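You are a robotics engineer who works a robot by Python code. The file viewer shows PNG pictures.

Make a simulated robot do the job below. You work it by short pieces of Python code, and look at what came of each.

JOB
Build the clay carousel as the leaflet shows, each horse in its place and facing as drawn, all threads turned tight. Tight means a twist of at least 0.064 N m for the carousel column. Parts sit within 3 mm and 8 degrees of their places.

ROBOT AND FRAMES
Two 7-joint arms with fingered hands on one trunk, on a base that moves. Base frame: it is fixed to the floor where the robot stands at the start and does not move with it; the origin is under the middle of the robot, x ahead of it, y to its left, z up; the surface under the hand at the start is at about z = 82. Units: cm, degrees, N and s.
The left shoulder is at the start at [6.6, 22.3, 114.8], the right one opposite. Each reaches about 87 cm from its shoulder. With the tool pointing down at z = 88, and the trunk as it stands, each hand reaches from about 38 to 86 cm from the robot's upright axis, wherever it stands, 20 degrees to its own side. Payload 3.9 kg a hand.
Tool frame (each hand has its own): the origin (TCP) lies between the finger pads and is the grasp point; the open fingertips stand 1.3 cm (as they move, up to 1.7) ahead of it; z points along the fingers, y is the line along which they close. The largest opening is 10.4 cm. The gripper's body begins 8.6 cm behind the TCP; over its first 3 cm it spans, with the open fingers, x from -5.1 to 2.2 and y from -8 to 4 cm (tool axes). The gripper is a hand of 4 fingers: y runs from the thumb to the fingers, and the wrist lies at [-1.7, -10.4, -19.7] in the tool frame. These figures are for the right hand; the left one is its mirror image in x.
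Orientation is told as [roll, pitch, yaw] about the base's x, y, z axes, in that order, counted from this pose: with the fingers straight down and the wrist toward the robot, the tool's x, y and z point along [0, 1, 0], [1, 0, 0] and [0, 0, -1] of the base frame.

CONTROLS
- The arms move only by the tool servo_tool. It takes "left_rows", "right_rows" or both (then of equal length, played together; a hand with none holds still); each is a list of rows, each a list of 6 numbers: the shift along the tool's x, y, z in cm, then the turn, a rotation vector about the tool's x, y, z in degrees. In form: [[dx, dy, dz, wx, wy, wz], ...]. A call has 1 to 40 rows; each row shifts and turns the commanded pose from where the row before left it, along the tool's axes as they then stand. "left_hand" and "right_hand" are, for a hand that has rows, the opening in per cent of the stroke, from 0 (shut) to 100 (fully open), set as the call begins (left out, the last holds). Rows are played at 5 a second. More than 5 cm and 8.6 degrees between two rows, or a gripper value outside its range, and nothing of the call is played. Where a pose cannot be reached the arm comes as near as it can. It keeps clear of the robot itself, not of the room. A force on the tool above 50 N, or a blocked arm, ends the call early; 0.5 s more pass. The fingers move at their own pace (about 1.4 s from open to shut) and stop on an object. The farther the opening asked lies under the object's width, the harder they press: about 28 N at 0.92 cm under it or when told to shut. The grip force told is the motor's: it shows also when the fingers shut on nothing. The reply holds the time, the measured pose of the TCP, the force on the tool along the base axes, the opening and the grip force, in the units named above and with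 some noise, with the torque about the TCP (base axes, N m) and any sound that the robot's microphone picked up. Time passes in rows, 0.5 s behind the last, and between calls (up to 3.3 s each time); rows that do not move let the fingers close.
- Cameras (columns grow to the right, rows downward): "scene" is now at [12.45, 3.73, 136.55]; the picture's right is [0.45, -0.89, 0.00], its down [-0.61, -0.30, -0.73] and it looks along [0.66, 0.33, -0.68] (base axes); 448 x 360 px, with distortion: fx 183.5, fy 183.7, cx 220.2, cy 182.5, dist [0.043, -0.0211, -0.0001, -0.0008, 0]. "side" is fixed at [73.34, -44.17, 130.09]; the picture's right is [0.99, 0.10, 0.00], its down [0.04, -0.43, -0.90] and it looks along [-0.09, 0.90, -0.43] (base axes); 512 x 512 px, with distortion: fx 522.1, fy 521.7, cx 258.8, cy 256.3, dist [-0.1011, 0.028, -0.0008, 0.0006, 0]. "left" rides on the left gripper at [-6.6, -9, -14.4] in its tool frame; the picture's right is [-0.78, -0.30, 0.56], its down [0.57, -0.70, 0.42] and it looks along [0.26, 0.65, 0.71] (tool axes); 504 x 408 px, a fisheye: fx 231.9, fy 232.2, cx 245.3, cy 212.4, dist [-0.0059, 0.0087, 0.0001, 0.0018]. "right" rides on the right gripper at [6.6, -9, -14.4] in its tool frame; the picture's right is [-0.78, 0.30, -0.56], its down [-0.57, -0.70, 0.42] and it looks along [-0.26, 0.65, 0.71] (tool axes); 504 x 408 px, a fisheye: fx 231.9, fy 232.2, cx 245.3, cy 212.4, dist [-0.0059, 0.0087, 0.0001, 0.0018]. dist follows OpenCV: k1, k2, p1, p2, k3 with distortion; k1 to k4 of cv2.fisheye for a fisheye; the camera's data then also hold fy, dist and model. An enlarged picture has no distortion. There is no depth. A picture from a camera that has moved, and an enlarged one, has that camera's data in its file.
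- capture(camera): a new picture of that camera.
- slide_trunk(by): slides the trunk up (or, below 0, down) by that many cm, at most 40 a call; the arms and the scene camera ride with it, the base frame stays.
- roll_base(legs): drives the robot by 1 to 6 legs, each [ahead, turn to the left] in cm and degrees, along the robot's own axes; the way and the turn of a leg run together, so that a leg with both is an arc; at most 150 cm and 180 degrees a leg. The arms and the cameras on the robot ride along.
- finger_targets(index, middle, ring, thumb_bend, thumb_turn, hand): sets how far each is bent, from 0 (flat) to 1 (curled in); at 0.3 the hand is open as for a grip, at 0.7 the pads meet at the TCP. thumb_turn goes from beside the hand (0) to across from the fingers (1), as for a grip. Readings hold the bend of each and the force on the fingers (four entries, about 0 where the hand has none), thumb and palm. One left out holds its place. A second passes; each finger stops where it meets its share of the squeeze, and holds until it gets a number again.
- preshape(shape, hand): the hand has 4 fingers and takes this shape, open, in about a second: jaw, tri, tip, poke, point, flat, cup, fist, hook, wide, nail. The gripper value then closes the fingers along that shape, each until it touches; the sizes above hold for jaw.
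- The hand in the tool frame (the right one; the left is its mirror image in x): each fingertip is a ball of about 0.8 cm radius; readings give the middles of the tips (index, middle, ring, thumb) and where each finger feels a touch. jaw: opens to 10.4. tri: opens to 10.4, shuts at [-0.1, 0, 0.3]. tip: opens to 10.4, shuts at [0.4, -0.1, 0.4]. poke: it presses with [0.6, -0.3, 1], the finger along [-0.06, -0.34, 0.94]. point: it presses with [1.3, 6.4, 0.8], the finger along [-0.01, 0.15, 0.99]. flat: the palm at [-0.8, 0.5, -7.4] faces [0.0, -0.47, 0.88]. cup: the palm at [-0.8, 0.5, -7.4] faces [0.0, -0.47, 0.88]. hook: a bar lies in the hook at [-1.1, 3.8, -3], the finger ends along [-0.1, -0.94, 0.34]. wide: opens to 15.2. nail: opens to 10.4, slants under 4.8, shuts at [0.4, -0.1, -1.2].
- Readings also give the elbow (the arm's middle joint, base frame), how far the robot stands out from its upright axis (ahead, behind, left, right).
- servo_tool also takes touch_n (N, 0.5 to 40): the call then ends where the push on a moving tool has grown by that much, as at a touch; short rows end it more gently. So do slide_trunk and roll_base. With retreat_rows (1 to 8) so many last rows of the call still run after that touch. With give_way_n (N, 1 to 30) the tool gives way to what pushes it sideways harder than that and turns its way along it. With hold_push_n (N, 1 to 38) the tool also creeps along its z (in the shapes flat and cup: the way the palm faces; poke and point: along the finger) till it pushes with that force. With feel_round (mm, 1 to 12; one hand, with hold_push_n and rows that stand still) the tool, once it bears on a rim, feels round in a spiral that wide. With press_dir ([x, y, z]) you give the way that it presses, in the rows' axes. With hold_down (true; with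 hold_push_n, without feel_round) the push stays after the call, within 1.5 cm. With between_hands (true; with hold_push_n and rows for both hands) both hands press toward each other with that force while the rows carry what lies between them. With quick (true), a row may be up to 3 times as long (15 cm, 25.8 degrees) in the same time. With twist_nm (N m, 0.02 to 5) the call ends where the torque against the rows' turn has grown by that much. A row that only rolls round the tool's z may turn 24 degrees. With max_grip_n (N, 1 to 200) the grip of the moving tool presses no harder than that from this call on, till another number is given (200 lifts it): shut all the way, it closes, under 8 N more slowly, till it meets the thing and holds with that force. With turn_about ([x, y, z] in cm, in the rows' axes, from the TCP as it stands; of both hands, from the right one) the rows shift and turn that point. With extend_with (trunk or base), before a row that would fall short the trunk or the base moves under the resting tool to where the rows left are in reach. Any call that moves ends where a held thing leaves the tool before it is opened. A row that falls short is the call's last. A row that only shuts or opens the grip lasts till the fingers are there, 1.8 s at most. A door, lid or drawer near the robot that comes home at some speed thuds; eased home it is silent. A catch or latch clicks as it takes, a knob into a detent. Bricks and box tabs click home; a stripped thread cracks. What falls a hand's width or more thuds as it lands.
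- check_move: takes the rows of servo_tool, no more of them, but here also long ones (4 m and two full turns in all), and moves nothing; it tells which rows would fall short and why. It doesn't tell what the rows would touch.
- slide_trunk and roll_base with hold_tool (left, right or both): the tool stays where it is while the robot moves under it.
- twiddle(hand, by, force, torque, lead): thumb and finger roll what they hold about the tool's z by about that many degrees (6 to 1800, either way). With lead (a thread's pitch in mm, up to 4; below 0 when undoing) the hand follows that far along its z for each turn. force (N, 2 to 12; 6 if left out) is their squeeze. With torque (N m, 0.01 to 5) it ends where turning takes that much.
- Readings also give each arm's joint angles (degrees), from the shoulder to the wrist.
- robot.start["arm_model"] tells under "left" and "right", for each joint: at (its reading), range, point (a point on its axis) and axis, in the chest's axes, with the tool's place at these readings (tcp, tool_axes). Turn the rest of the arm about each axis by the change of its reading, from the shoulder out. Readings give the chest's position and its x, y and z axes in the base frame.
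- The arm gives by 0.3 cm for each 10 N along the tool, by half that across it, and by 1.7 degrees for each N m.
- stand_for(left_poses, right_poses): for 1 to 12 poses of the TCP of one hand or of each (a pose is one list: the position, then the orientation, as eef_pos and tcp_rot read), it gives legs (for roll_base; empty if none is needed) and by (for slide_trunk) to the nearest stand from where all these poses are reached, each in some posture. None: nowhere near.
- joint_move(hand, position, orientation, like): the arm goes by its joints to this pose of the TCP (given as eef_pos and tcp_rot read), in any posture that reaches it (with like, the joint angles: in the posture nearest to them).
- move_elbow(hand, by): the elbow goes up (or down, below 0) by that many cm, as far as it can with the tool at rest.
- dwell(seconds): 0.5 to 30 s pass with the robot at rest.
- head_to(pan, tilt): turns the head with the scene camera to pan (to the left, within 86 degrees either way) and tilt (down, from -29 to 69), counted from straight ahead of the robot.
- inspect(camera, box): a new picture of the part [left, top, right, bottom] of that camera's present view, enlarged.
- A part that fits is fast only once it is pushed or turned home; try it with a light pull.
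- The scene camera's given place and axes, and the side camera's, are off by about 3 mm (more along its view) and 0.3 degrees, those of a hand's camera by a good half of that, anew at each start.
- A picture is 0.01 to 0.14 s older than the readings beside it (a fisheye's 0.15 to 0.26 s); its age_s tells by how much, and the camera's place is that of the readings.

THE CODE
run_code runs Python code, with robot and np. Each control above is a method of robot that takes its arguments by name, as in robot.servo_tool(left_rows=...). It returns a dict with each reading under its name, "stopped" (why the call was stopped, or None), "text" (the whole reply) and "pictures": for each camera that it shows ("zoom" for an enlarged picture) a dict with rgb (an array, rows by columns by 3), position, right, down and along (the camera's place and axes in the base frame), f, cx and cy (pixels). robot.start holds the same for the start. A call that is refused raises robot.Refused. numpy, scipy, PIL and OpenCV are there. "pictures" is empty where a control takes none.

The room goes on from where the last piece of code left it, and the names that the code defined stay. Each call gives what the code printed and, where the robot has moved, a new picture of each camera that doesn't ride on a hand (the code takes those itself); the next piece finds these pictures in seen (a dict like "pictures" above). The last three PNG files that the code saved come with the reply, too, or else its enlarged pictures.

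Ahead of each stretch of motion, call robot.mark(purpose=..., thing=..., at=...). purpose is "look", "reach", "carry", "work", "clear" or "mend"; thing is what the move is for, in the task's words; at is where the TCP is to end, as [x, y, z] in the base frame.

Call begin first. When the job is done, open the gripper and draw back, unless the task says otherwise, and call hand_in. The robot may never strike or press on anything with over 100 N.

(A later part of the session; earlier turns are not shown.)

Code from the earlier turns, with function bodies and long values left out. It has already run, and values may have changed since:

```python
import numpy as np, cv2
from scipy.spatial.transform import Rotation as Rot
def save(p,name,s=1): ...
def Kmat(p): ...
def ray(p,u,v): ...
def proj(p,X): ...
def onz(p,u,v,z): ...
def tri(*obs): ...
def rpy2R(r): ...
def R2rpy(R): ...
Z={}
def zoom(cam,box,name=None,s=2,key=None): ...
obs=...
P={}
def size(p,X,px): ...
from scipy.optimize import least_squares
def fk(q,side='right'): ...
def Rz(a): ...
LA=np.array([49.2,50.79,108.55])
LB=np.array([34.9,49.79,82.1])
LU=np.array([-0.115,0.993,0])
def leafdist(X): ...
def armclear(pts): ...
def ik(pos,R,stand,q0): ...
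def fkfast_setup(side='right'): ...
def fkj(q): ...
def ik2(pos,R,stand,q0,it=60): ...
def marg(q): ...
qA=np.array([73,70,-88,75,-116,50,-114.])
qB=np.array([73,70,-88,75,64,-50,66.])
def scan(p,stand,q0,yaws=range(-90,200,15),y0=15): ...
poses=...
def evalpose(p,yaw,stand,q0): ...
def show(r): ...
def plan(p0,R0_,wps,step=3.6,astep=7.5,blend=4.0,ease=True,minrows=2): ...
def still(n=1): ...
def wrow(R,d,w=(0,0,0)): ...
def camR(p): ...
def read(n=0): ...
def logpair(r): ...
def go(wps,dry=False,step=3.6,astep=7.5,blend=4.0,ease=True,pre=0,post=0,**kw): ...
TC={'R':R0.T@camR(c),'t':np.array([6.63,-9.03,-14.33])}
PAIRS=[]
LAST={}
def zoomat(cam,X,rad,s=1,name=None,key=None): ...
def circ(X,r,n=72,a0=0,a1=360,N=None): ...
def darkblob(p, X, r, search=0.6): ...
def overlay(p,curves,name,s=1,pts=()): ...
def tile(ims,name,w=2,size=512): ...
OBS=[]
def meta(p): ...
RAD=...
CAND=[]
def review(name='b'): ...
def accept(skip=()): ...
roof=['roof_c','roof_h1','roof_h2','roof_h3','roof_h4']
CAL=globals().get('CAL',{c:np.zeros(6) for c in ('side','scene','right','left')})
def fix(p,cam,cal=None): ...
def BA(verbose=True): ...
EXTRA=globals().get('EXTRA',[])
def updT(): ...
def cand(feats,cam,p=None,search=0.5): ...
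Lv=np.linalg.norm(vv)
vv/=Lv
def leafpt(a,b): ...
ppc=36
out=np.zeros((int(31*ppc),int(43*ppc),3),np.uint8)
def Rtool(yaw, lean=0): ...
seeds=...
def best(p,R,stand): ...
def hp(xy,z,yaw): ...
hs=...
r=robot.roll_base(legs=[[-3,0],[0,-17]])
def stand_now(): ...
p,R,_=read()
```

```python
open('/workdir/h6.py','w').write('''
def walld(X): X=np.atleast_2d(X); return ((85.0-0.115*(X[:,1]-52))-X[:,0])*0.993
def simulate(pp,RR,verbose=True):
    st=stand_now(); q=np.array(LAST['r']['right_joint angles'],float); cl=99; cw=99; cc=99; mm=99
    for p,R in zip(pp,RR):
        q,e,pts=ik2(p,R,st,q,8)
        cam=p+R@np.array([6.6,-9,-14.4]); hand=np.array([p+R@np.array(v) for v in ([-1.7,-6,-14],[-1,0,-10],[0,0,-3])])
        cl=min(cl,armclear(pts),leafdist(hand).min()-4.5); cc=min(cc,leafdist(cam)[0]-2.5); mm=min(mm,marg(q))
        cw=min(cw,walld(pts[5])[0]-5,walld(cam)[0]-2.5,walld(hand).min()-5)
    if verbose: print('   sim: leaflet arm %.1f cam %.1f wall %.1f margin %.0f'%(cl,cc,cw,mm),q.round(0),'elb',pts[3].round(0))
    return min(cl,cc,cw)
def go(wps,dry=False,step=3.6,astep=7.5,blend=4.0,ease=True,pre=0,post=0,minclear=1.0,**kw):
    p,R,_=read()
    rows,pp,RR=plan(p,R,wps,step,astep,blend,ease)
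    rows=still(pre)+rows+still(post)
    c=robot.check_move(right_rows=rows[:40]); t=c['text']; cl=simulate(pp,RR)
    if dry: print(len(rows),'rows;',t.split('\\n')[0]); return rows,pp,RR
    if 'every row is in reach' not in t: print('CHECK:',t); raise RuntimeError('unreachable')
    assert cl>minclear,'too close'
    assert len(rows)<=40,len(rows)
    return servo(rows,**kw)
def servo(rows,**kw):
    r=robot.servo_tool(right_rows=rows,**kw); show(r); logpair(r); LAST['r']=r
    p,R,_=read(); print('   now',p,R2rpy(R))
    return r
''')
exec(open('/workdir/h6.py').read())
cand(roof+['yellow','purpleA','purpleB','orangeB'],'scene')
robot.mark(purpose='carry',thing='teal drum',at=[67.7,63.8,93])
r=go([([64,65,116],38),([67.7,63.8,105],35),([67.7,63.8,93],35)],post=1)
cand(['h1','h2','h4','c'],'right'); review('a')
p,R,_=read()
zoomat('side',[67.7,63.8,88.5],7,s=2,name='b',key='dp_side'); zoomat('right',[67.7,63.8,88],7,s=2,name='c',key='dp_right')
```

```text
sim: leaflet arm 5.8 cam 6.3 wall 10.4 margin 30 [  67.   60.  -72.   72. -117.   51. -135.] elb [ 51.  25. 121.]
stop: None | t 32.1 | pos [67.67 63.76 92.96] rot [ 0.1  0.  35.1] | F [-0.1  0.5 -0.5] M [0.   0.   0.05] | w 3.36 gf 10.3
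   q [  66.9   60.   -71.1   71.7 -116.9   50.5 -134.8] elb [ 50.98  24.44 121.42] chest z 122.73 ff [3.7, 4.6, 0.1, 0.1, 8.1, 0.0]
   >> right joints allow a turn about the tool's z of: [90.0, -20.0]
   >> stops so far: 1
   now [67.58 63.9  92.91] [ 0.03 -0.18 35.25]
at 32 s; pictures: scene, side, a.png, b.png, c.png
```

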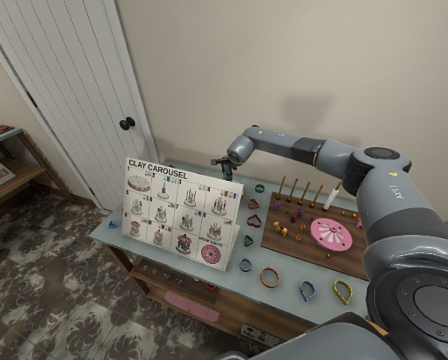

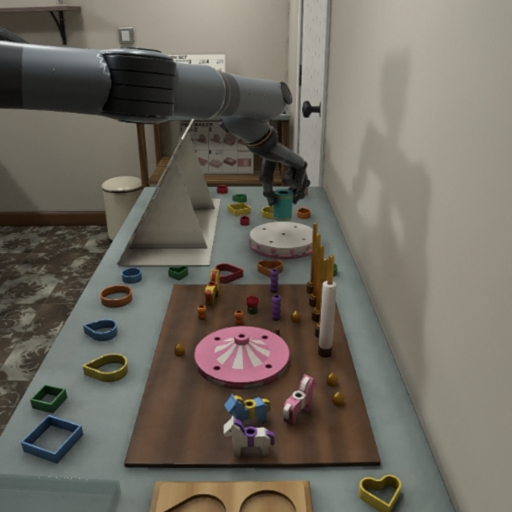

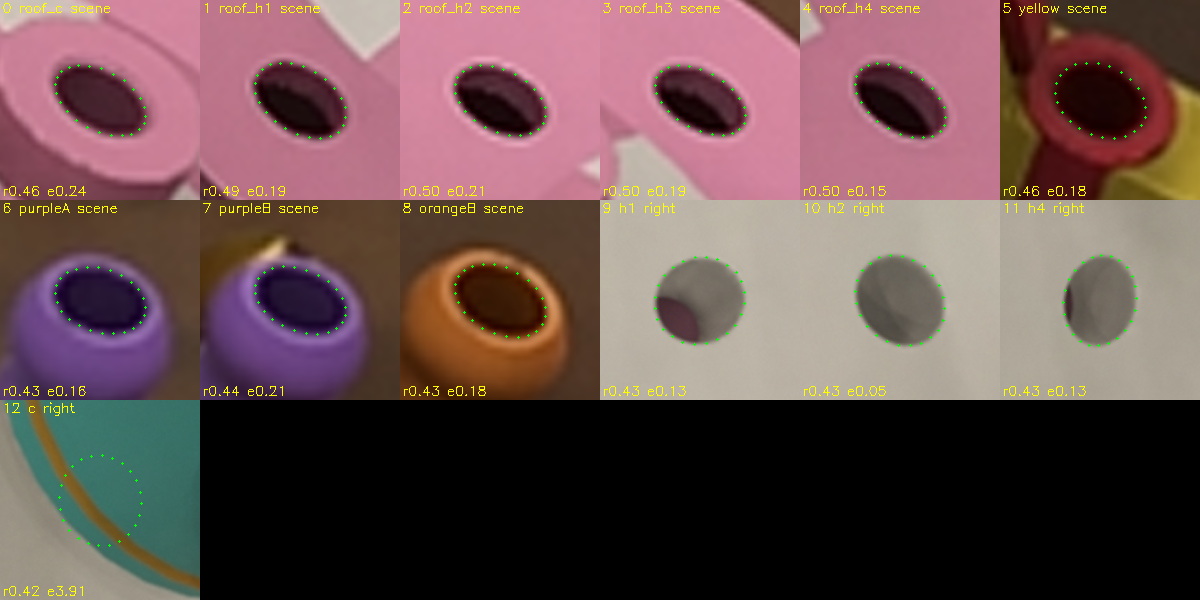

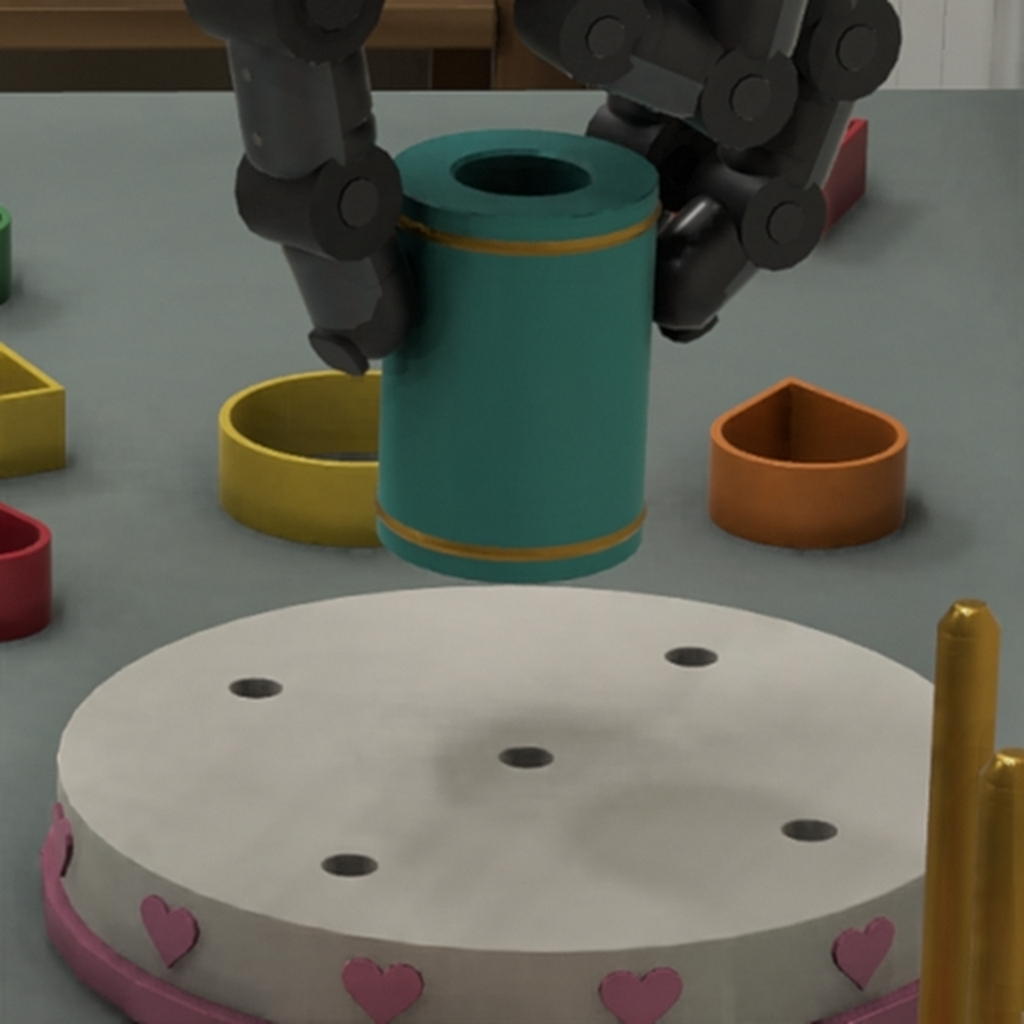

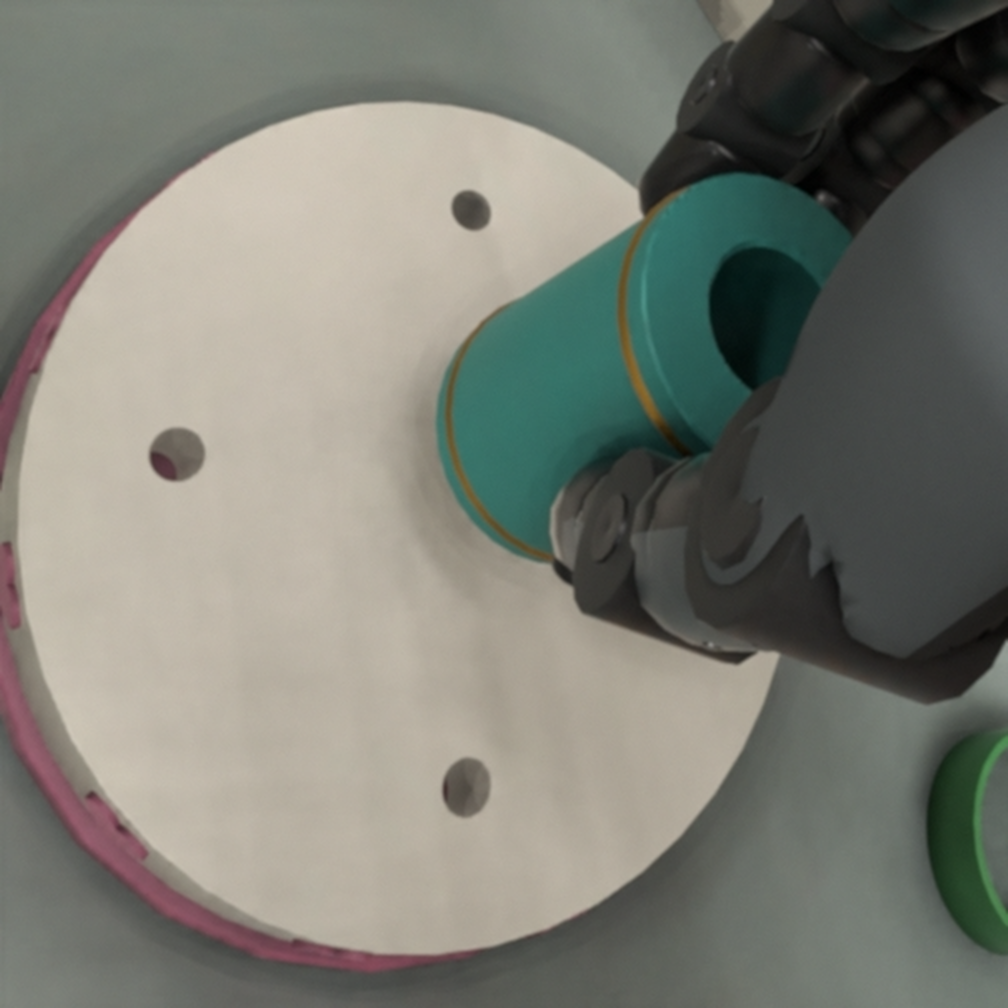

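```python
accept(skip=[12]); updT(); BA()
def goldpts(p,roi):
    hsv=cv2.cvtColor(p['rgb'],cv2.COLOR_RGB2HSV); m=(hsv[...,0]>12)&(hsv[...,0]<32)&(hsv[...,1]>110)&(hsv[...,2]>60)
    mm=np.zeros(m.shape,np.uint8); cv2.fillPoly(mm,[np.array(roi,np.int32)],1); v,u=np.nonzero(m&(mm>0)); return np.stack([u,v],1)[::3].astype(float)
from scipy.spatial import cKDTree
def curve_res(p,Cv,pts):
    uv=proj(p,Cv); d,i=cKDTree(uv).query(pts); j=np.clip(i+1,0,len(uv)-1); k=np.clip(i-1,0,len(uv)-1)
    t=uv[j]-uv[k]; t/=np.linalg.norm(t,axis=1)[:,None]+1e-9
    sc=((Cv.mean(0)-p['position'])@p['along'])/p['f']
    return ((pts-uv[i])[:,0]*t[:,1]-(pts-uv[i])[:,1]*t[:,0])*sc
a=fix(Z['dp_side'],'side'); b=fix(Z['dp_right'],'right')
data=[(a,0,goldpts(a,[(410,200),(655,200),(655,270),(410,270)])),(a,1,goldpts(a,[(385,490),(640,490),(640,570),(385,570)])),
      (b,0,goldpts(b,[(610,210),(690,200),(690,440),(610,440)])),(b,1,goldpts(b,[(430,320),(500,320),(530,545),(430,550)]))]
def drumc(x):
    n=np.array([x[3],x[4],1]); n/=np.linalg.norm(n); return [circ(x[:3]+n*x[5],x[6],360,N=n),circ(x[:3],x[6],360,N=n)],n
s=least_squares(lambda x:np.concatenate([curve_res(p,drumc(x)[0][k],pts)/np.sqrt(len(pts)) for p,k,pts in data]),[67.5,63.9,89,0,0,4.9,2.2])
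cs,n=drumc(s.x); print(s.x,np.degrees(s.x[3:5]),[len(d[2]) for d in data])
tile([overlay(a,[c[::6] for c in cs],None),overlay(b,[c[::6] for c in cs],None)],'a')
p,R,_=read(); foot=s.x[:3]-n*0.5; print('foot',foot,'in tool',R.T@(foot-p),'axis',R.T@n,'at pads',R.T@(s.x[:3]+n*3.7-p))
```

```text
side [ 0.15  0.2   0.76 -0.05 -0.    0.07] +- [0.09 0.14 0.14 0.05 0.05 0.09]
scene [ 0.23 -0.04 -0.36 -0.26 -0.04 -0.15] +- [0.05 0.13 0.09 0.06 0.02 0.01]
right [-0.26  0.02  0.03  0.17 -0.27 -0.17] +- [0.1  0.07 0.09 0.07 0.05 0.03]
rms 0.018 worst [('pink', 'scene', np.float64(0.042)), ('h4', 'scene', np.float64(0.041)), ('h1', 'scene', np.float64(0.04)), ('orangeB', 'scene', np.float64(0.035)), ('purpleB', 'scene', np.float64(0.035))]
   blue [67.15  6.1  85.57] [0.03 0.03 0.15]
   c [67.98 64.08 84.  ] [0.03 0.04 0.15]
   drum [58.6   7.74 88.32] [0.03 0.03 0.14]
   h1 [63.4  66.54 83.99] [0.03 0.04 0.15]
   h2 [70.43 68.66 83.97] [0.03 0.04 0.15]
   h3 [72.56 61.61 84.  ] [0.03 0.04 0.15]
   h4 [65.52 59.52 83.99] [0.03 0.03 0.14]
   orangeB [62.66 29.21 84.55] [0.02 0.03 0.14]
   pink [73.15  8.29 85.57] [0.03 0.03 0.15]
   purpleA [67.64 40.69 86.7 ] [0.03 0.03 0.14]
   purpleB [68.72 31.16 86.71] [0.02 0.03 0.14]
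   roof_c [64.42 19.48 86.48] [0.02 0.03 0.14]
   roof_h1 [60.2  22.51 83.66] [0.02 0.03 0.14]
   roof_h2 [67.44 23.72 83.63] [0.02 0.03 0.14]
   roof_h3 [68.63 16.48 83.63] [0.02 0.03 0.14]
   roof_h4 [61.4  15.27 83.67] [0.02 0.03 0.14]
   white [67.83  1.42 85.53] [0.03 0.03 0.15]
   yellow [56.89 36.44 85.62] [0.03 0.03 0.14]
[67.65 64.04 88.34  0.02 -0.01  5.    2.1 ] [ 0.96 -0.8 ] [776, 953, 469, 196]
foot [67.64 64.04 87.84] in tool [0.11 0.15 5.08] axis [-0.02  0.01 -1.  ] at pads [0.02 0.18 0.88]
at 32 s; pictures: a.png
```

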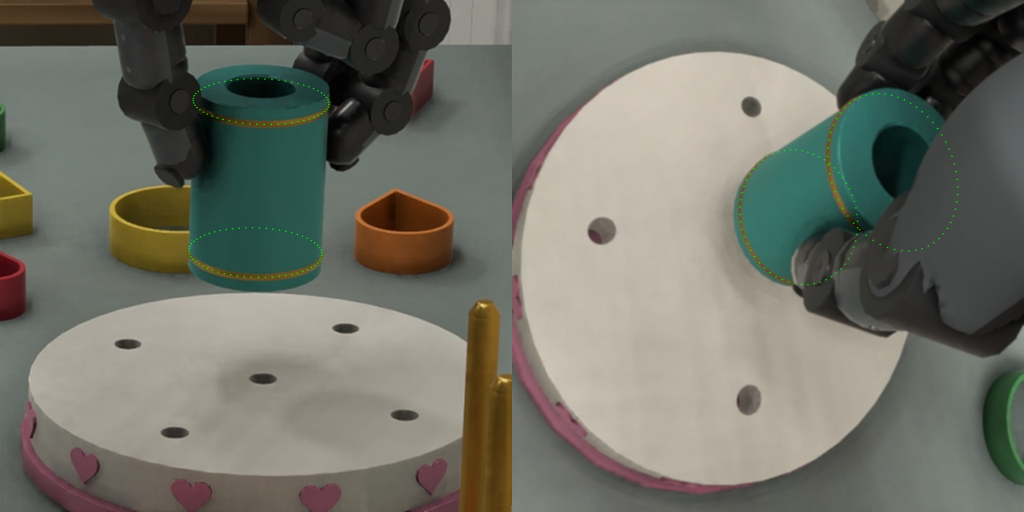

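```python
p,R,_=read(); foot_t=R.T@(foot-p)
Rt=Rot.from_rotvec(np.cross(n,[0,0,1])).as_matrix()@R
tgt=P['c']-Rt@foot_t
robot.mark(purpose='carry',thing='teal drum',at=list(map(float,tgt)))
r=go([(tgt+[0,0,0.6],Rt)],step=1.5)
p,R,_=read(); d=P['c']-(p+R@foot_t); print('left',d)
r=servo([wrow(R,[d[0],d[1],-0.15])]+[wrow(R,[0,0,-0.15])]*7,touch_n=2.0)
p,R,_=read(); print('foot-c',p+R@foot_t-P['c'])
a=fix(zoomat('side',P['c']+[0,0,3],5.5),'side'); b=fix(zoomat('right',P['c']+[0,0,3],5.5),'right')
cs=[circ(P['c']+[0,0,.5],2.1),circ(P['c']+[0,0,5.5],2.1)]
tile([overlay(a,cs,None,2),overlay(b,cs,None,2)],'a',size=700)
```

```text
sim: leaflet arm 4.2 cam 6.2 wall 10.4 margin 37 [  65.   57.  -73.   69. -120.   48. -133.] elb [ 50.  26. 120.]
stop: None | t 33.4 | pos [68.03 63.69 89.67] rot [-0.9 -0.3 35.3] | F [-0.2  0.4 -0.7] M [-0.01  0.01  0.05] | w 3.24 gf 9.9
   q [  65.2   57.4  -72.5   68.8 -119.5   47.9 -133.9] elb [ 50.6   25.18 119.79] chest z 122.73 ff [3.9, 4.3, 0.0, 0.0, 8.0, 0.0]
   >> right joints allow a turn about the tool's z of: [80.0, -20.0]
   >> stops so far: 1
   now [68.01 63.75 89.66] [-0.97 -0.4  35.26]
left [-0.17  0.21 -0.58]
stop: stopped in row 7 (right hand): the force on the tool changed by as much as was asked; the commanded pose now lies on the row's line, as far along as the tool got | t 35.2 | pos [67.73 64.05 89.14] rot [-1.5 -0.4 35.3] | F [-0.8 -0.2  0.8] M [-0.01  0.    0.02] | w 3.24 gf 9.7
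   q [  65.3   56.3  -72.9   68.2 -120.5   48.  -133.2] elb [ 50.37  26.12 119.57] chest z 122.73 ff [4.1, 4.5, 0.0, 0.0, 8.5, 0.1]
   >> right joints allow a turn about the tool's z of: [80.0, -20.0]
   >> stops so far: 1
   >> stopped in row 7 (right hand): the force on the tool changed by as much as was asked; the commanded pose now lies on the row's line, as far along as the tool got
   now [67.83 64.04 89.01] [-1.31 -0.42 35.27]
foot-c [ 0.01  0.07 -0.07]
at 35 s; pictures: scene, side, a.png
```

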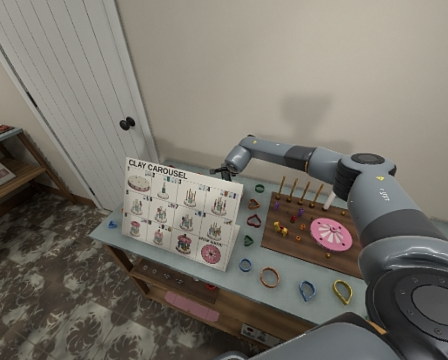

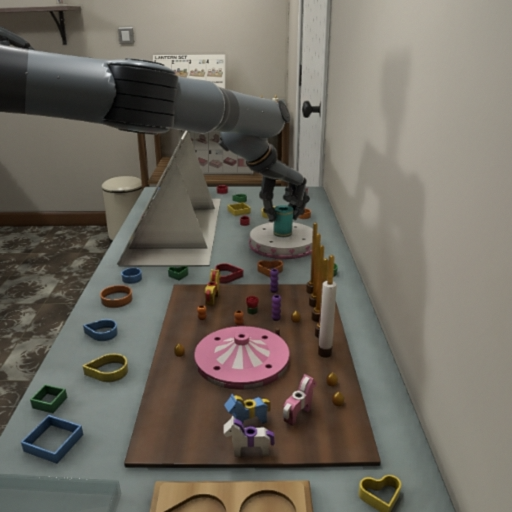

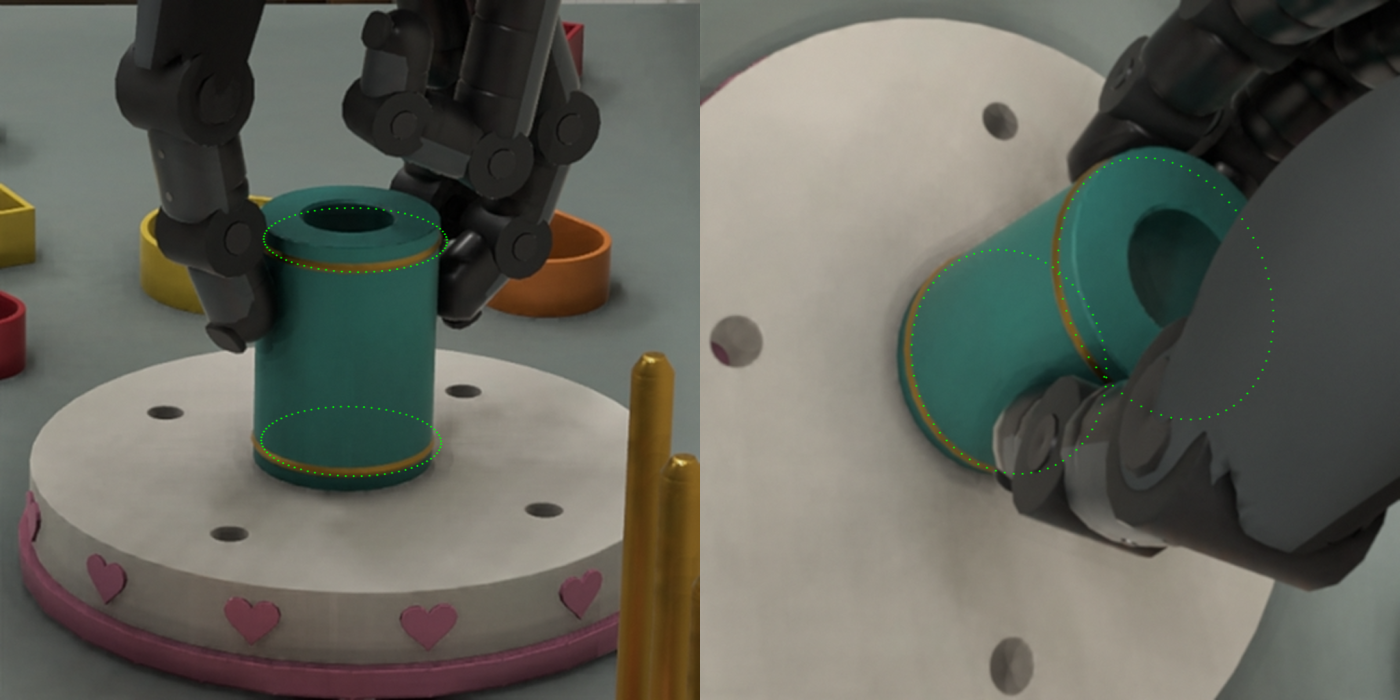

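```python
def fitdrum(c0):
    a=fix(zoomat('side',c0+[0,0,3],5.5),'side'); b=fix(zoomat('right',c0+[0,0,3],5.5),'right')
    data=[]
    for p in (a,b):
        pts=goldpts(p,[(0,0),(2000,0),(2000,2000),(0,2000)])
        for k,z in ((0,5.5),(1,.5)):
            Cv=circ(c0+[0,0,z],2.1,360); vis=Cv[(Cv-c0)[:,:2]@(p['position']-c0)[:2]>0]
            d=cKDTree(proj(p,vis)).query(pts)[0]*np.linalg.norm(p['position']-c0)/p['f']
            data.append((p,k,pts[d<0.35]))
    s=least_squares(lambda x:np.concatenate([curve_res(p,drumc(np.r_[x,5.0,2.1])[0][k],pts) for p,k,pts in data if len(pts)]),np.r_[c0+[0,0,.5],0,0],loss='cauchy',f_scale=0.1)
    n=drumc(np.r_[s.x,5,2.1])[1]; return s.x[:3]-.5*n,n
foot,n=fitdrum(P['c']); print(foot-P['c'],np.degrees(n[:2]))
p,R,_=read(); d=P['c']-foot
r=servo([wrow(R,[d[0],d[1],0])]+still(1)); print(r['right_fingertips'])
foot,n=fitdrum(P['c']); print(foot-P['c'],np.degrees(n[:2]))
```

```text
[-0.11  0.07  0.09] [-0.01 -0.5 ]
stop: None | t 35.9 | pos [67.85 63.96 89.08] rot [-1.4 -0.3 35.2] | F [ 0.5 -0.6  0.6] M [-0.03  0.01  0.  ] | w 3.24 gf 9.9
   q [  65.2   56.4  -72.8   68.  -120.2   47.9 -133.6] elb [ 50.55  25.57 119.7 ] chest z 122.73 ff [4.2, 4.3, 0.0, 0.1, 8.5, 0.0]
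   >> right joints allow a turn about the tool's z of: [80.0, -20.0]
   >> stops so far: 1
   now [67.85 63.8  89.28] [-1.53 -0.34 35.2 ]
[[0.9, 2.28, 0.33], [-1.17, 2.37, 0.38], [-2.87, -0.43, -6.4], [0.13, -2.61, 0.35]]
[-0.02 -0.15  0.14] [ 0.92 -0.49]
at 36 s; pictures: scene, side, 301_zoom.png, 307_zoom.png, 309_zoom.png
```

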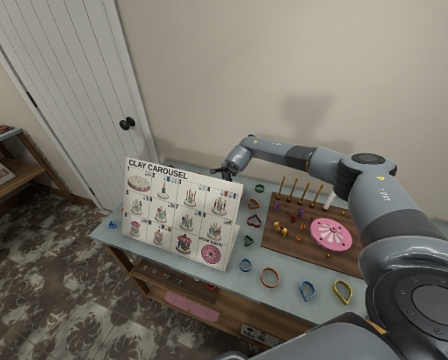

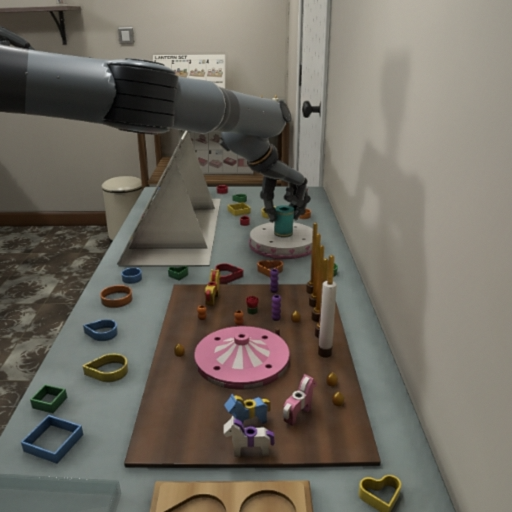

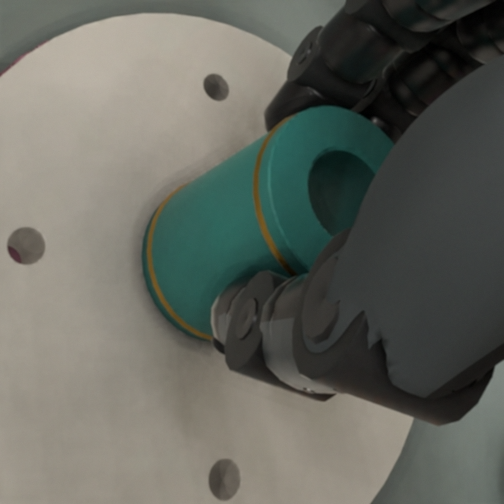

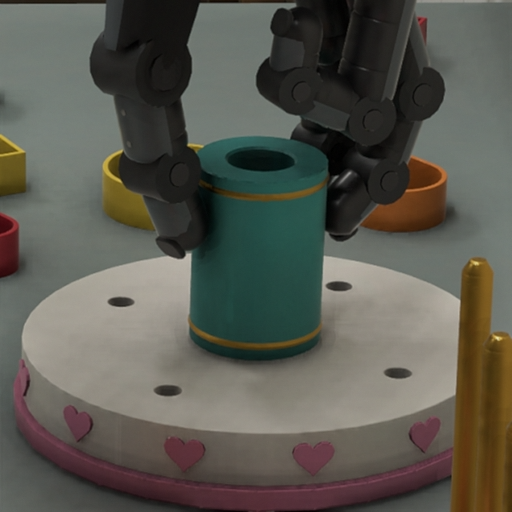

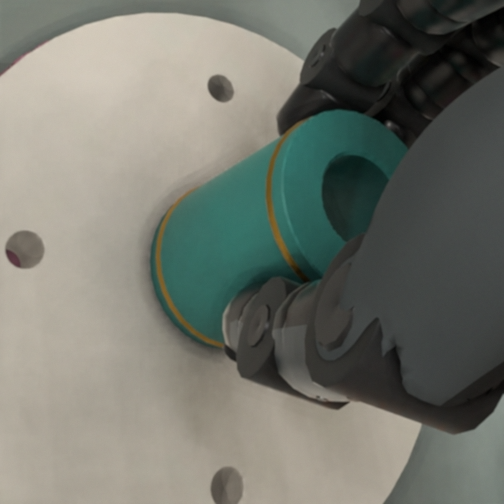

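```python
cand(['h1','h2','h4'],'right')
for f,cam,q,c,rr,res in CAND: print(f,onz(fix(q,cam),*c,P[f][2])-P[f],rr,res)
CAND.clear()
print(np.array([a for a,b in PAIRS])); print(np.array([np.degrees(Rot.from_matrix(b@TC['R'].T).as_rotvec()) for a,b in PAIRS]))
save(np.zeros((8,8,3),np.uint8),'a.png')
```

```text
h1 [ 0.1  -0.18  0.  ] 0.4420941177357547 0.20794542079584163
h2 [ 0.13 -0.16  0.  ] 0.43746070689032135 0.2046037137675724
h4 [ 0.1  -0.22  0.  ] 0.4405200719858606 0.10162207170766652
[[  6.64  -9.12 -14.28]
 [  6.68  -8.95 -14.3 ]
 [  6.68  -8.94 -14.3 ]
 [  6.54  -8.99 -14.35]
 [  6.56  -8.97 -14.44]
 [  6.68  -8.97 -14.35]
 [  6.79  -9.08 -14.25]
 [  6.73  -9.01 -14.29]
 [  6.55  -9.1  -14.5 ]]
[[ 0.13 -0.12 -0.13]
 [ 0.05  0.16  0.12]
 [ 0.07  0.1   0.08]
 [-0.06 -0.    0.1 ]
 [ 0.05  0.02  0.15]
 [-0.2  -0.02 -0.05]
 [-0.15 -0.08 -0.17]
 [-0.1  -0.07  0.05]
 [-0.04 -0.13  0.  ]]
at 36 s; pictures: a.png
```

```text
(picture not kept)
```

```python
open('/workdir/h7.py','w').write('''
def fkey(cam,m): return (cam,)+tuple(np.round(np.r_[m['position'],m['along']],4))
FR={}
def fix(p,cam,cal=None):
    if p.get('fixed'): return p
    x=CAL[cam]+FR.get(fkey(cam,p),np.zeros(6)); Rc=camR(p); Rn=Rc@Rot.from_rotvec(np.radians(x[3:])).as_matrix()
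    q=dict(p); q['position']=p['position']+Rc@x[:3]; q['right'],q['down'],q['along']=Rn.T; q['fixed']=True; return q
def BA(verbose=True):
    from collections import Counter
    cnt=Counter(o[0] for o in OBS); feats=sorted(f for f in cnt if cnt[f]>1); cams=['side','scene','right']
    ob=[o for o in OBS if o[0] in feats]; fi=np.array([feats.index(o[0]) for o in ob]); ci=np.array([cams.index(o[1]) for o in ob])
    fr=sorted({fkey(o[1],o[2]) for o in ob}); ri=np.array([fr.index(fkey(o[1],o[2])) for o in ob]); nf=len(fr)
    fp=np.array([{'side':[1e-3]*6,'scene':[.08]*3+[.06]*3,'right':[.07]*3+[.1]*3}[k[0]] for k in fr])
    Rc=np.array([camR(o[2]) for o in ob]); pos=np.array([o[2]['position'] for o in ob])
    dc=np.array([camR(o[2]).T@ray(o[2],o[3],o[4])[1] for o in ob])
    sig=np.array([{'side':.012,'scene':.018,'right':.012}[o[1]] for o in ob])
    pri=np.array([[.25,.25,.45,.25,.25,.25],[.25,.25,.45,.25,.25,.25],[.15,.15,.25,.15,.15,.15]])
    def res(x,raw=False):
        C=x[:18].reshape(3,6); Fr=x[18:18+6*nf].reshape(-1,6); X=x[18+6*nf:].reshape(-1,3)
        D=C[ci]+Fr[ri]; dR=Rot.from_rotvec(np.radians(D[:,3:])).as_matrix()
        o=pos+np.einsum('nij,nj->ni',Rc,D[:,:3]); d=np.einsum('nij,nj->ni',Rc@dR,dc)
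        v=X[fi]-o; e=v-d*(v*d).sum(1)[:,None]
        if raw: return e
        ex=[f(dict(zip(feats,X)),C) for f in EXTRA]
        return np.concatenate([(e/sig[:,None]).ravel(),(C/pri).ravel(),(Fr/fp).ravel()]+[np.atleast_1d(a) for a in ex])
    x0=np.r_[np.concatenate([CAL[c] for c in cams]),np.concatenate([FR.get(k,np.zeros(6)) for k in fr]),np.concatenate([P[f] for f in feats])]
    s=least_squares(res,x0,loss='soft_l1',f_scale=3,max_nfev=25)
    cov=np.sqrt(np.diag(np.linalg.inv(s.jac.T@s.jac)))
    for i,c in enumerate(cams):
        CAL[c]=s.x[6*i:6*i+6].copy()
        if verbose: print(c,CAL[c],'+-',cov[6*i:6*i+6])
    for i,k in enumerate(fr):
        FR[k]=s.x[18+6*i:24+6*i].copy()
        if verbose>1: print(k[:4],FR[k])
    o=18+6*nf
    for i,f in enumerate(feats): P[f]=s.x[o+3*i:o+3+3*i].copy()
    e=np.linalg.norm(res(s.x,True),axis=1)
    print('rms',np.sqrt((e**2).mean()).round(3),'worst',[(ob[i][0],ob[i][1],round(float(e[i]),3)) for i in np.argsort(-e)[:4]])
    if verbose>1:
        for i,f in enumerate(feats): print('  ',f,P[f],cov[o+3*i:o+3+3*i])
''')
exec(open('/workdir/h7.py').read())
cand(['h1','h2','h4'],'right'); accept()
# level planes: base holes share one height, so do the roof holes and the horses' saddles
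EXTRA[:]=[lambda X,C:np.array([X[f][2]-X['c'][2] for f in ('h1','h2','h3','h4')]+[X[f][2]-X['roof_h1'][2] for f in roof[2:]]+[X['pink'][2]-X['yellow'][2],X['white'][2]-X['yellow'][2],X['purpleA'][2]-X['purpleB'][2]])/0.015]
for k in ['pole1','pole2','pole3','pole4','col','colshoulder','rose','orangeA','finA','finB','finC','finD']:
    pass
BA(2)
def retri(k):
    o=obs[k]; X,e=tri((fix(o[0][0],'side'),*o[0][1:]),(fix(o[1][0],'scene'),*o[1][1:])); P[k]=X; return X,e
for k in ['pole1','pole2','pole3','pole4','col','colshoulder','rose','orangeA','finA','finB','finC','finD']: print(k,retri(k))
robot.mark(purpose='clear',thing='teal drum',at=[68,63,101])
p,R,_=read()
r=go([(p+[0,0,7],35),([70,52,105],30)],pre=3,right_hand=58,post=1)
zoomat('side',P['c']+[0,0,3],7,s=2,name='a')
```

```text
side [-0.04  0.17  0.47  0.04  0.12 -0.05] +- [0.15 0.15 0.19 0.05 0.07 0.07]
scene [ 0.29  0.09 -0.53 -0.04  0.09 -0.12] +- [0.09 0.14 0.14 0.07 0.07 0.07]
right [-0.02 -0.01 -0.32  0.04  0.04 -0.16] +- [0.12 0.1  0.15 0.1  0.1  0.08]
('right', np.float64(47.29), np.float64(6.46), np.float64(107.35)) [-0.05  0.03  0.02 -0.01  0.   -0.06]
('right', np.float64(51.46), np.float64(10.62), np.float64(120.49)) [ 0.04 -0.04 -0.07  0.05  0.   -0.01]
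('right', np.float64(56.35), np.float64(64.07), np.float64(107.22)) [ 0.07  0.03 -0.05 -0.04  0.06 -0.01]
('right', np.float64(56.37), np.float64(64.31), np.float64(103.37)) [-0.07 -0.02  0.08  0.02 -0.05  0.01]
('scene', np.float64(5.67), np.float64(8.8), np.float64(137.71)) [ 0.02  0.01 -0.01 -0.   -0.    0.02]
('scene', np.float64(11.06), np.float64(39.93), np.float64(144.65)) [ 0.01 -0.01  0.   -0.01  0.01 -0.02]
('scene', np.float64(12.45), np.float64(3.73), np.float64(136.55)) [-0.    0.01 -0.01  0.01 -0.   -0.  ]
('scene', np.float64(12.45), np.float64(3.73), np.float64(136.55)) [-0. -0.  0.  0. -0. -0.]
('side', np.float64(73.34), np.float64(-44.17), np.float64(130.09)) [-0.  0.  0.  0.  0. -0.]
rms 0.008 worst [('h4', 'scene', 0.021), ('h4', 'scene', 0.02), ('h1', 'scene', 0.02), ('h3', 'scene', 0.017)]
   blue [67.17  5.8  85.9 ] [0.12 0.11 0.16]
   c [68.06 63.75 84.4 ] [0.14 0.12 0.17]
   drum [58.61  7.52 88.57] [0.11 0.1  0.16]
   h1 [63.49 66.22 84.39] [0.13 0.12 0.17]
   h2 [70.52 68.32 84.4 ] [0.14 0.13 0.17]
   h3 [72.63 61.29 84.4 ] [0.14 0.12 0.17]
   h4 [65.59 59.17 84.4 ] [0.13 0.12 0.17]
   orangeB [62.69 28.98 84.83] [0.12 0.1  0.16]
   pink [73.17  8.01 85.91] [0.13 0.11 0.16]
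   purpleA [67.68 40.43 87.02] [0.13 0.11 0.16]
   purpleB [68.75 30.91 87.02] [0.12 0.11 0.16]
   roof_c [64.45 19.26 86.77] [0.12 0.1  0.16]
   roof_h1 [60.23 22.29 83.93] [0.11 0.1  0.16]
   roof_h2 [67.48 23.48 83.93] [0.12 0.11 0.16]
   roof_h3 [68.66 16.24 83.93] [0.12 0.11 0.16]
   roof_h4 [61.42 15.04 83.94] [0.11 0.1  0.16]
   white [67.84  1.1  85.9 ] [0.12 0.12 0.16]
   yellow [56.93 36.21 85.91] [0.11 0.1  0.16]
pole1 (array([74.6 , 41.15, 96.21]), [0.02, 0.02])
pole2 (array([75.14, 36.42, 96.2 ]), [0.02, 0.02])
pole3 (array([75.68, 31.66, 96.2 ]), [0.03, 0.03])
pole4 (array([76.19, 26.93, 96.21]), [0.03, 0.03])
col (array([76.76, 21.89, 99.12]), [0.02, 0.02])
colshoulder (array([76.78, 21.83, 94.72]), [0.02, 0.02])
rose (array([64.5 , 32.81, 85.57]), [0.0, 0.0])
orangeA (array([56.3 , 29.93, 84.86]), [0.0, 0.0])
finA (array([72.  , 30.78, 84.56]), [0.0, 0.0])
finB (array([54.91, 19.5 , 84.55]), [0.04, 0.04])
finC (array([77.68, 14.89, 84.49]), [0.0, 0.0])
finD (array([78.38, 10.86, 84.51]), [0.01, 0.01])
   sim: leaflet arm 4.1 cam 6.4 wall 9.5 margin 32 [  68.   85.  -66.   89. -105.   58. -140.] elb [ 49.  14. 128.]
stop: None | t 39.5 | pos [ 69.94  51.88 104.6 ] rot [ 0.4  0.1 30. ] | F [-0.3 -0.3 -0.6] M [-0.04 -0.02  0.  ] | w 6.01 gf 0.0
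   q [  67.3   85.2  -65.6   88.6 -104.5   57.2 -139.9] elb [ 48.85  13.68 127.71] chest z 122.73 ff [0.0, 0.1, 0.1, 0.0, 0.0, 0.1]
   >> right joints allow a turn about the tool's z of: [130.0, -20.0]
   >> stops so far: 1
   now [ 70.06  51.97 104.69] [ 0.33  0.09 30.09]
at 40 s; pictures: scene, side, a.png
```

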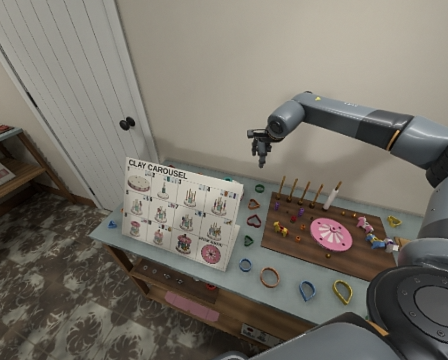

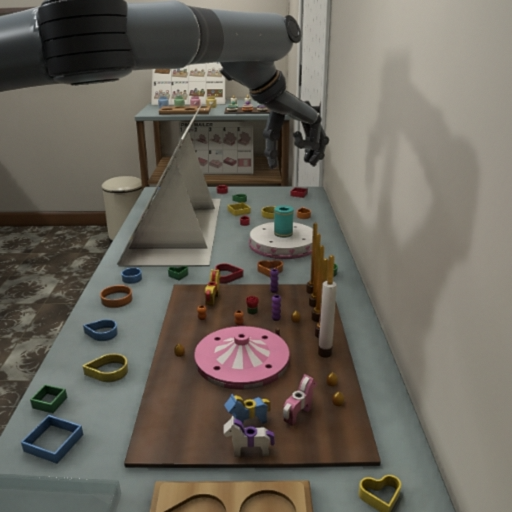

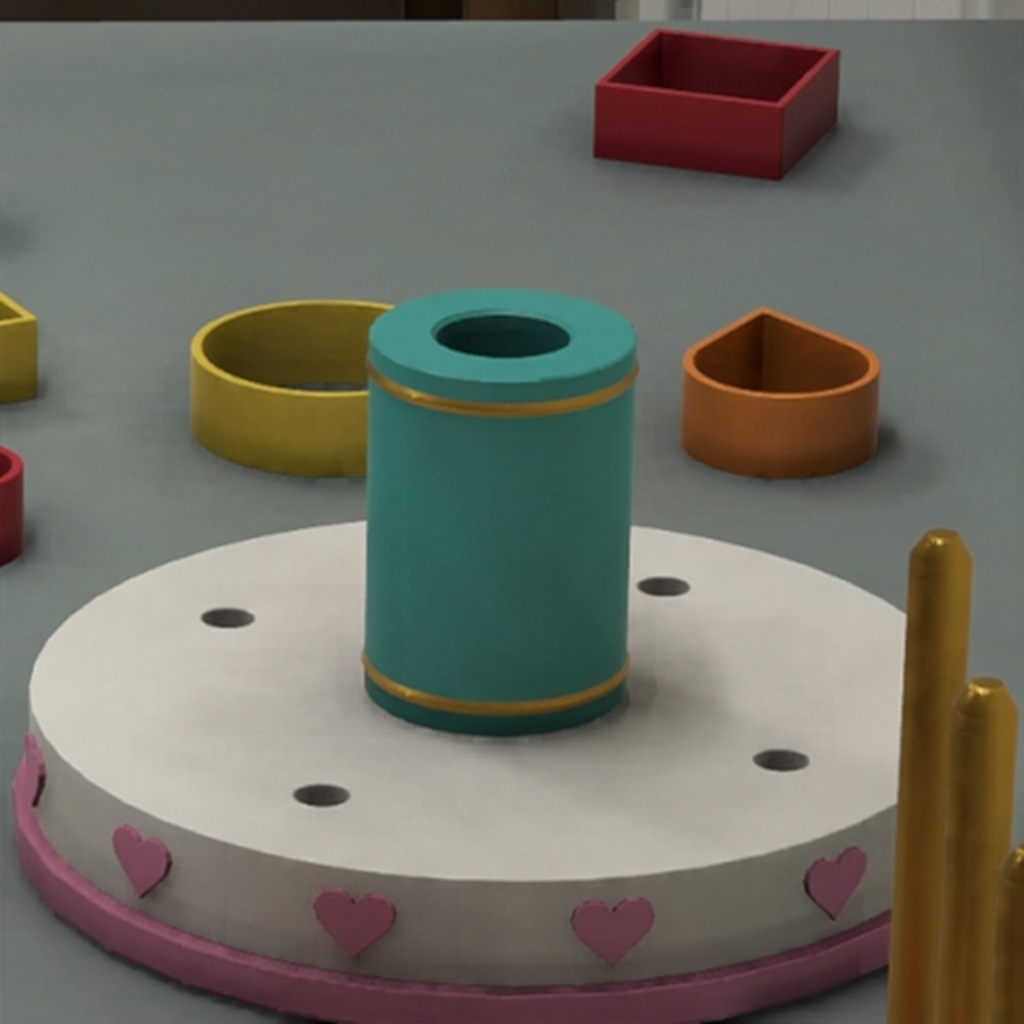

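```python
P['drum2']=P['c']+[0,0,5.95]; RAD['drum2']=1.04
cand(['drum2'],'side'); cand(['drum2','h1','h3','h4','purpleA'],'right'); review('a')
robot.mark(purpose='reach',thing='carousel column',at=[76.6,21.5,94])
r=robot.preshape(shape='tip',hand='right'); show(r); print(r['right_fingertips'],r['right_bend'])
def pinchpos(X,R,off=(0.45,0,0.35)): return np.array(X,float)-R@np.array(off)
Rg=Rtool(20); tg=pinchpos([76.77,21.85,93.6],Rg)
r=go([(tg+[-0.5,5,11],Rg),(tg+[0,0,7.5],Rg)],right_hand=42,post=1); print(r['right_fingertips'],r['right_bend'])
zoomat('side',tg+[0,0,7],9,s=2,name='b',key='c_side1'); zoomat('right',tg+[0,0,3],8,s=2,name='c',key='c_right1')
```

```text
stop: None | t 40.4 | pos [ 69.94  51.9  104.56] rot [ 0.4  0.2 30. ] | F [ 0.1 -0.9 -0.4] M [0.02 0.03 0.02] | w 9.93 gf 0.1
   q [  67.4   85.1  -65.6   88.5 -104.5   57.2 -139.9] elb [ 48.85  13.68 127.71] chest z 122.73 ff [0.0, 0.1, 0.1, 0.0, 0.0, 0.0]
   >> stops so far: 1
[[1.16, 5.83, 0.21], [-1.08, -0.3, -4.41], [-3.04, -0.74, -5.39], [0.01, -6.04, 0.1]] [0.32, 0.92, 0.95, 0.34, 0.98]
   sim: leaflet arm 15.2 cam 12.1 wall 6.2 margin 1 [ 109.  120. -131.   86.  -78.   36. -171.] elb [ 39.   1. 131.]
stop: None | t 44.2 | pos [ 76.63  21.84 101.41] rot [-0.2 -0.2 19.8] | F [ 0.9  0.6 -0.3] M [-0.01  0.03  0.  ] | w 4.41 gf 0.0
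   q [ -29.5   85.1   28.1   83.1  -97.5   52.9 -171.4] elb [ 38.25  -1.25 122.03] chest z 122.74 ff [0.1, 0.1, 0.1, 0.0, 0.0, 0.0]
   >> right joints allow a turn about the tool's z of: [100.0, 0.0]
   >> stops so far: 1
   now [ 76.55  21.85 101.36] [-0.1  -0.12 19.85]
[[0.88, 2.91, 0.38], [-1.06, -0.23, -4.61], [-3.04, -0.74, -5.39], [-0.03, -3.11, 0.27]] [0.54, 0.93, 0.95, 0.54, 1.0]
at 44 s; pictures: scene, side, a.png, b.png, c.png
```

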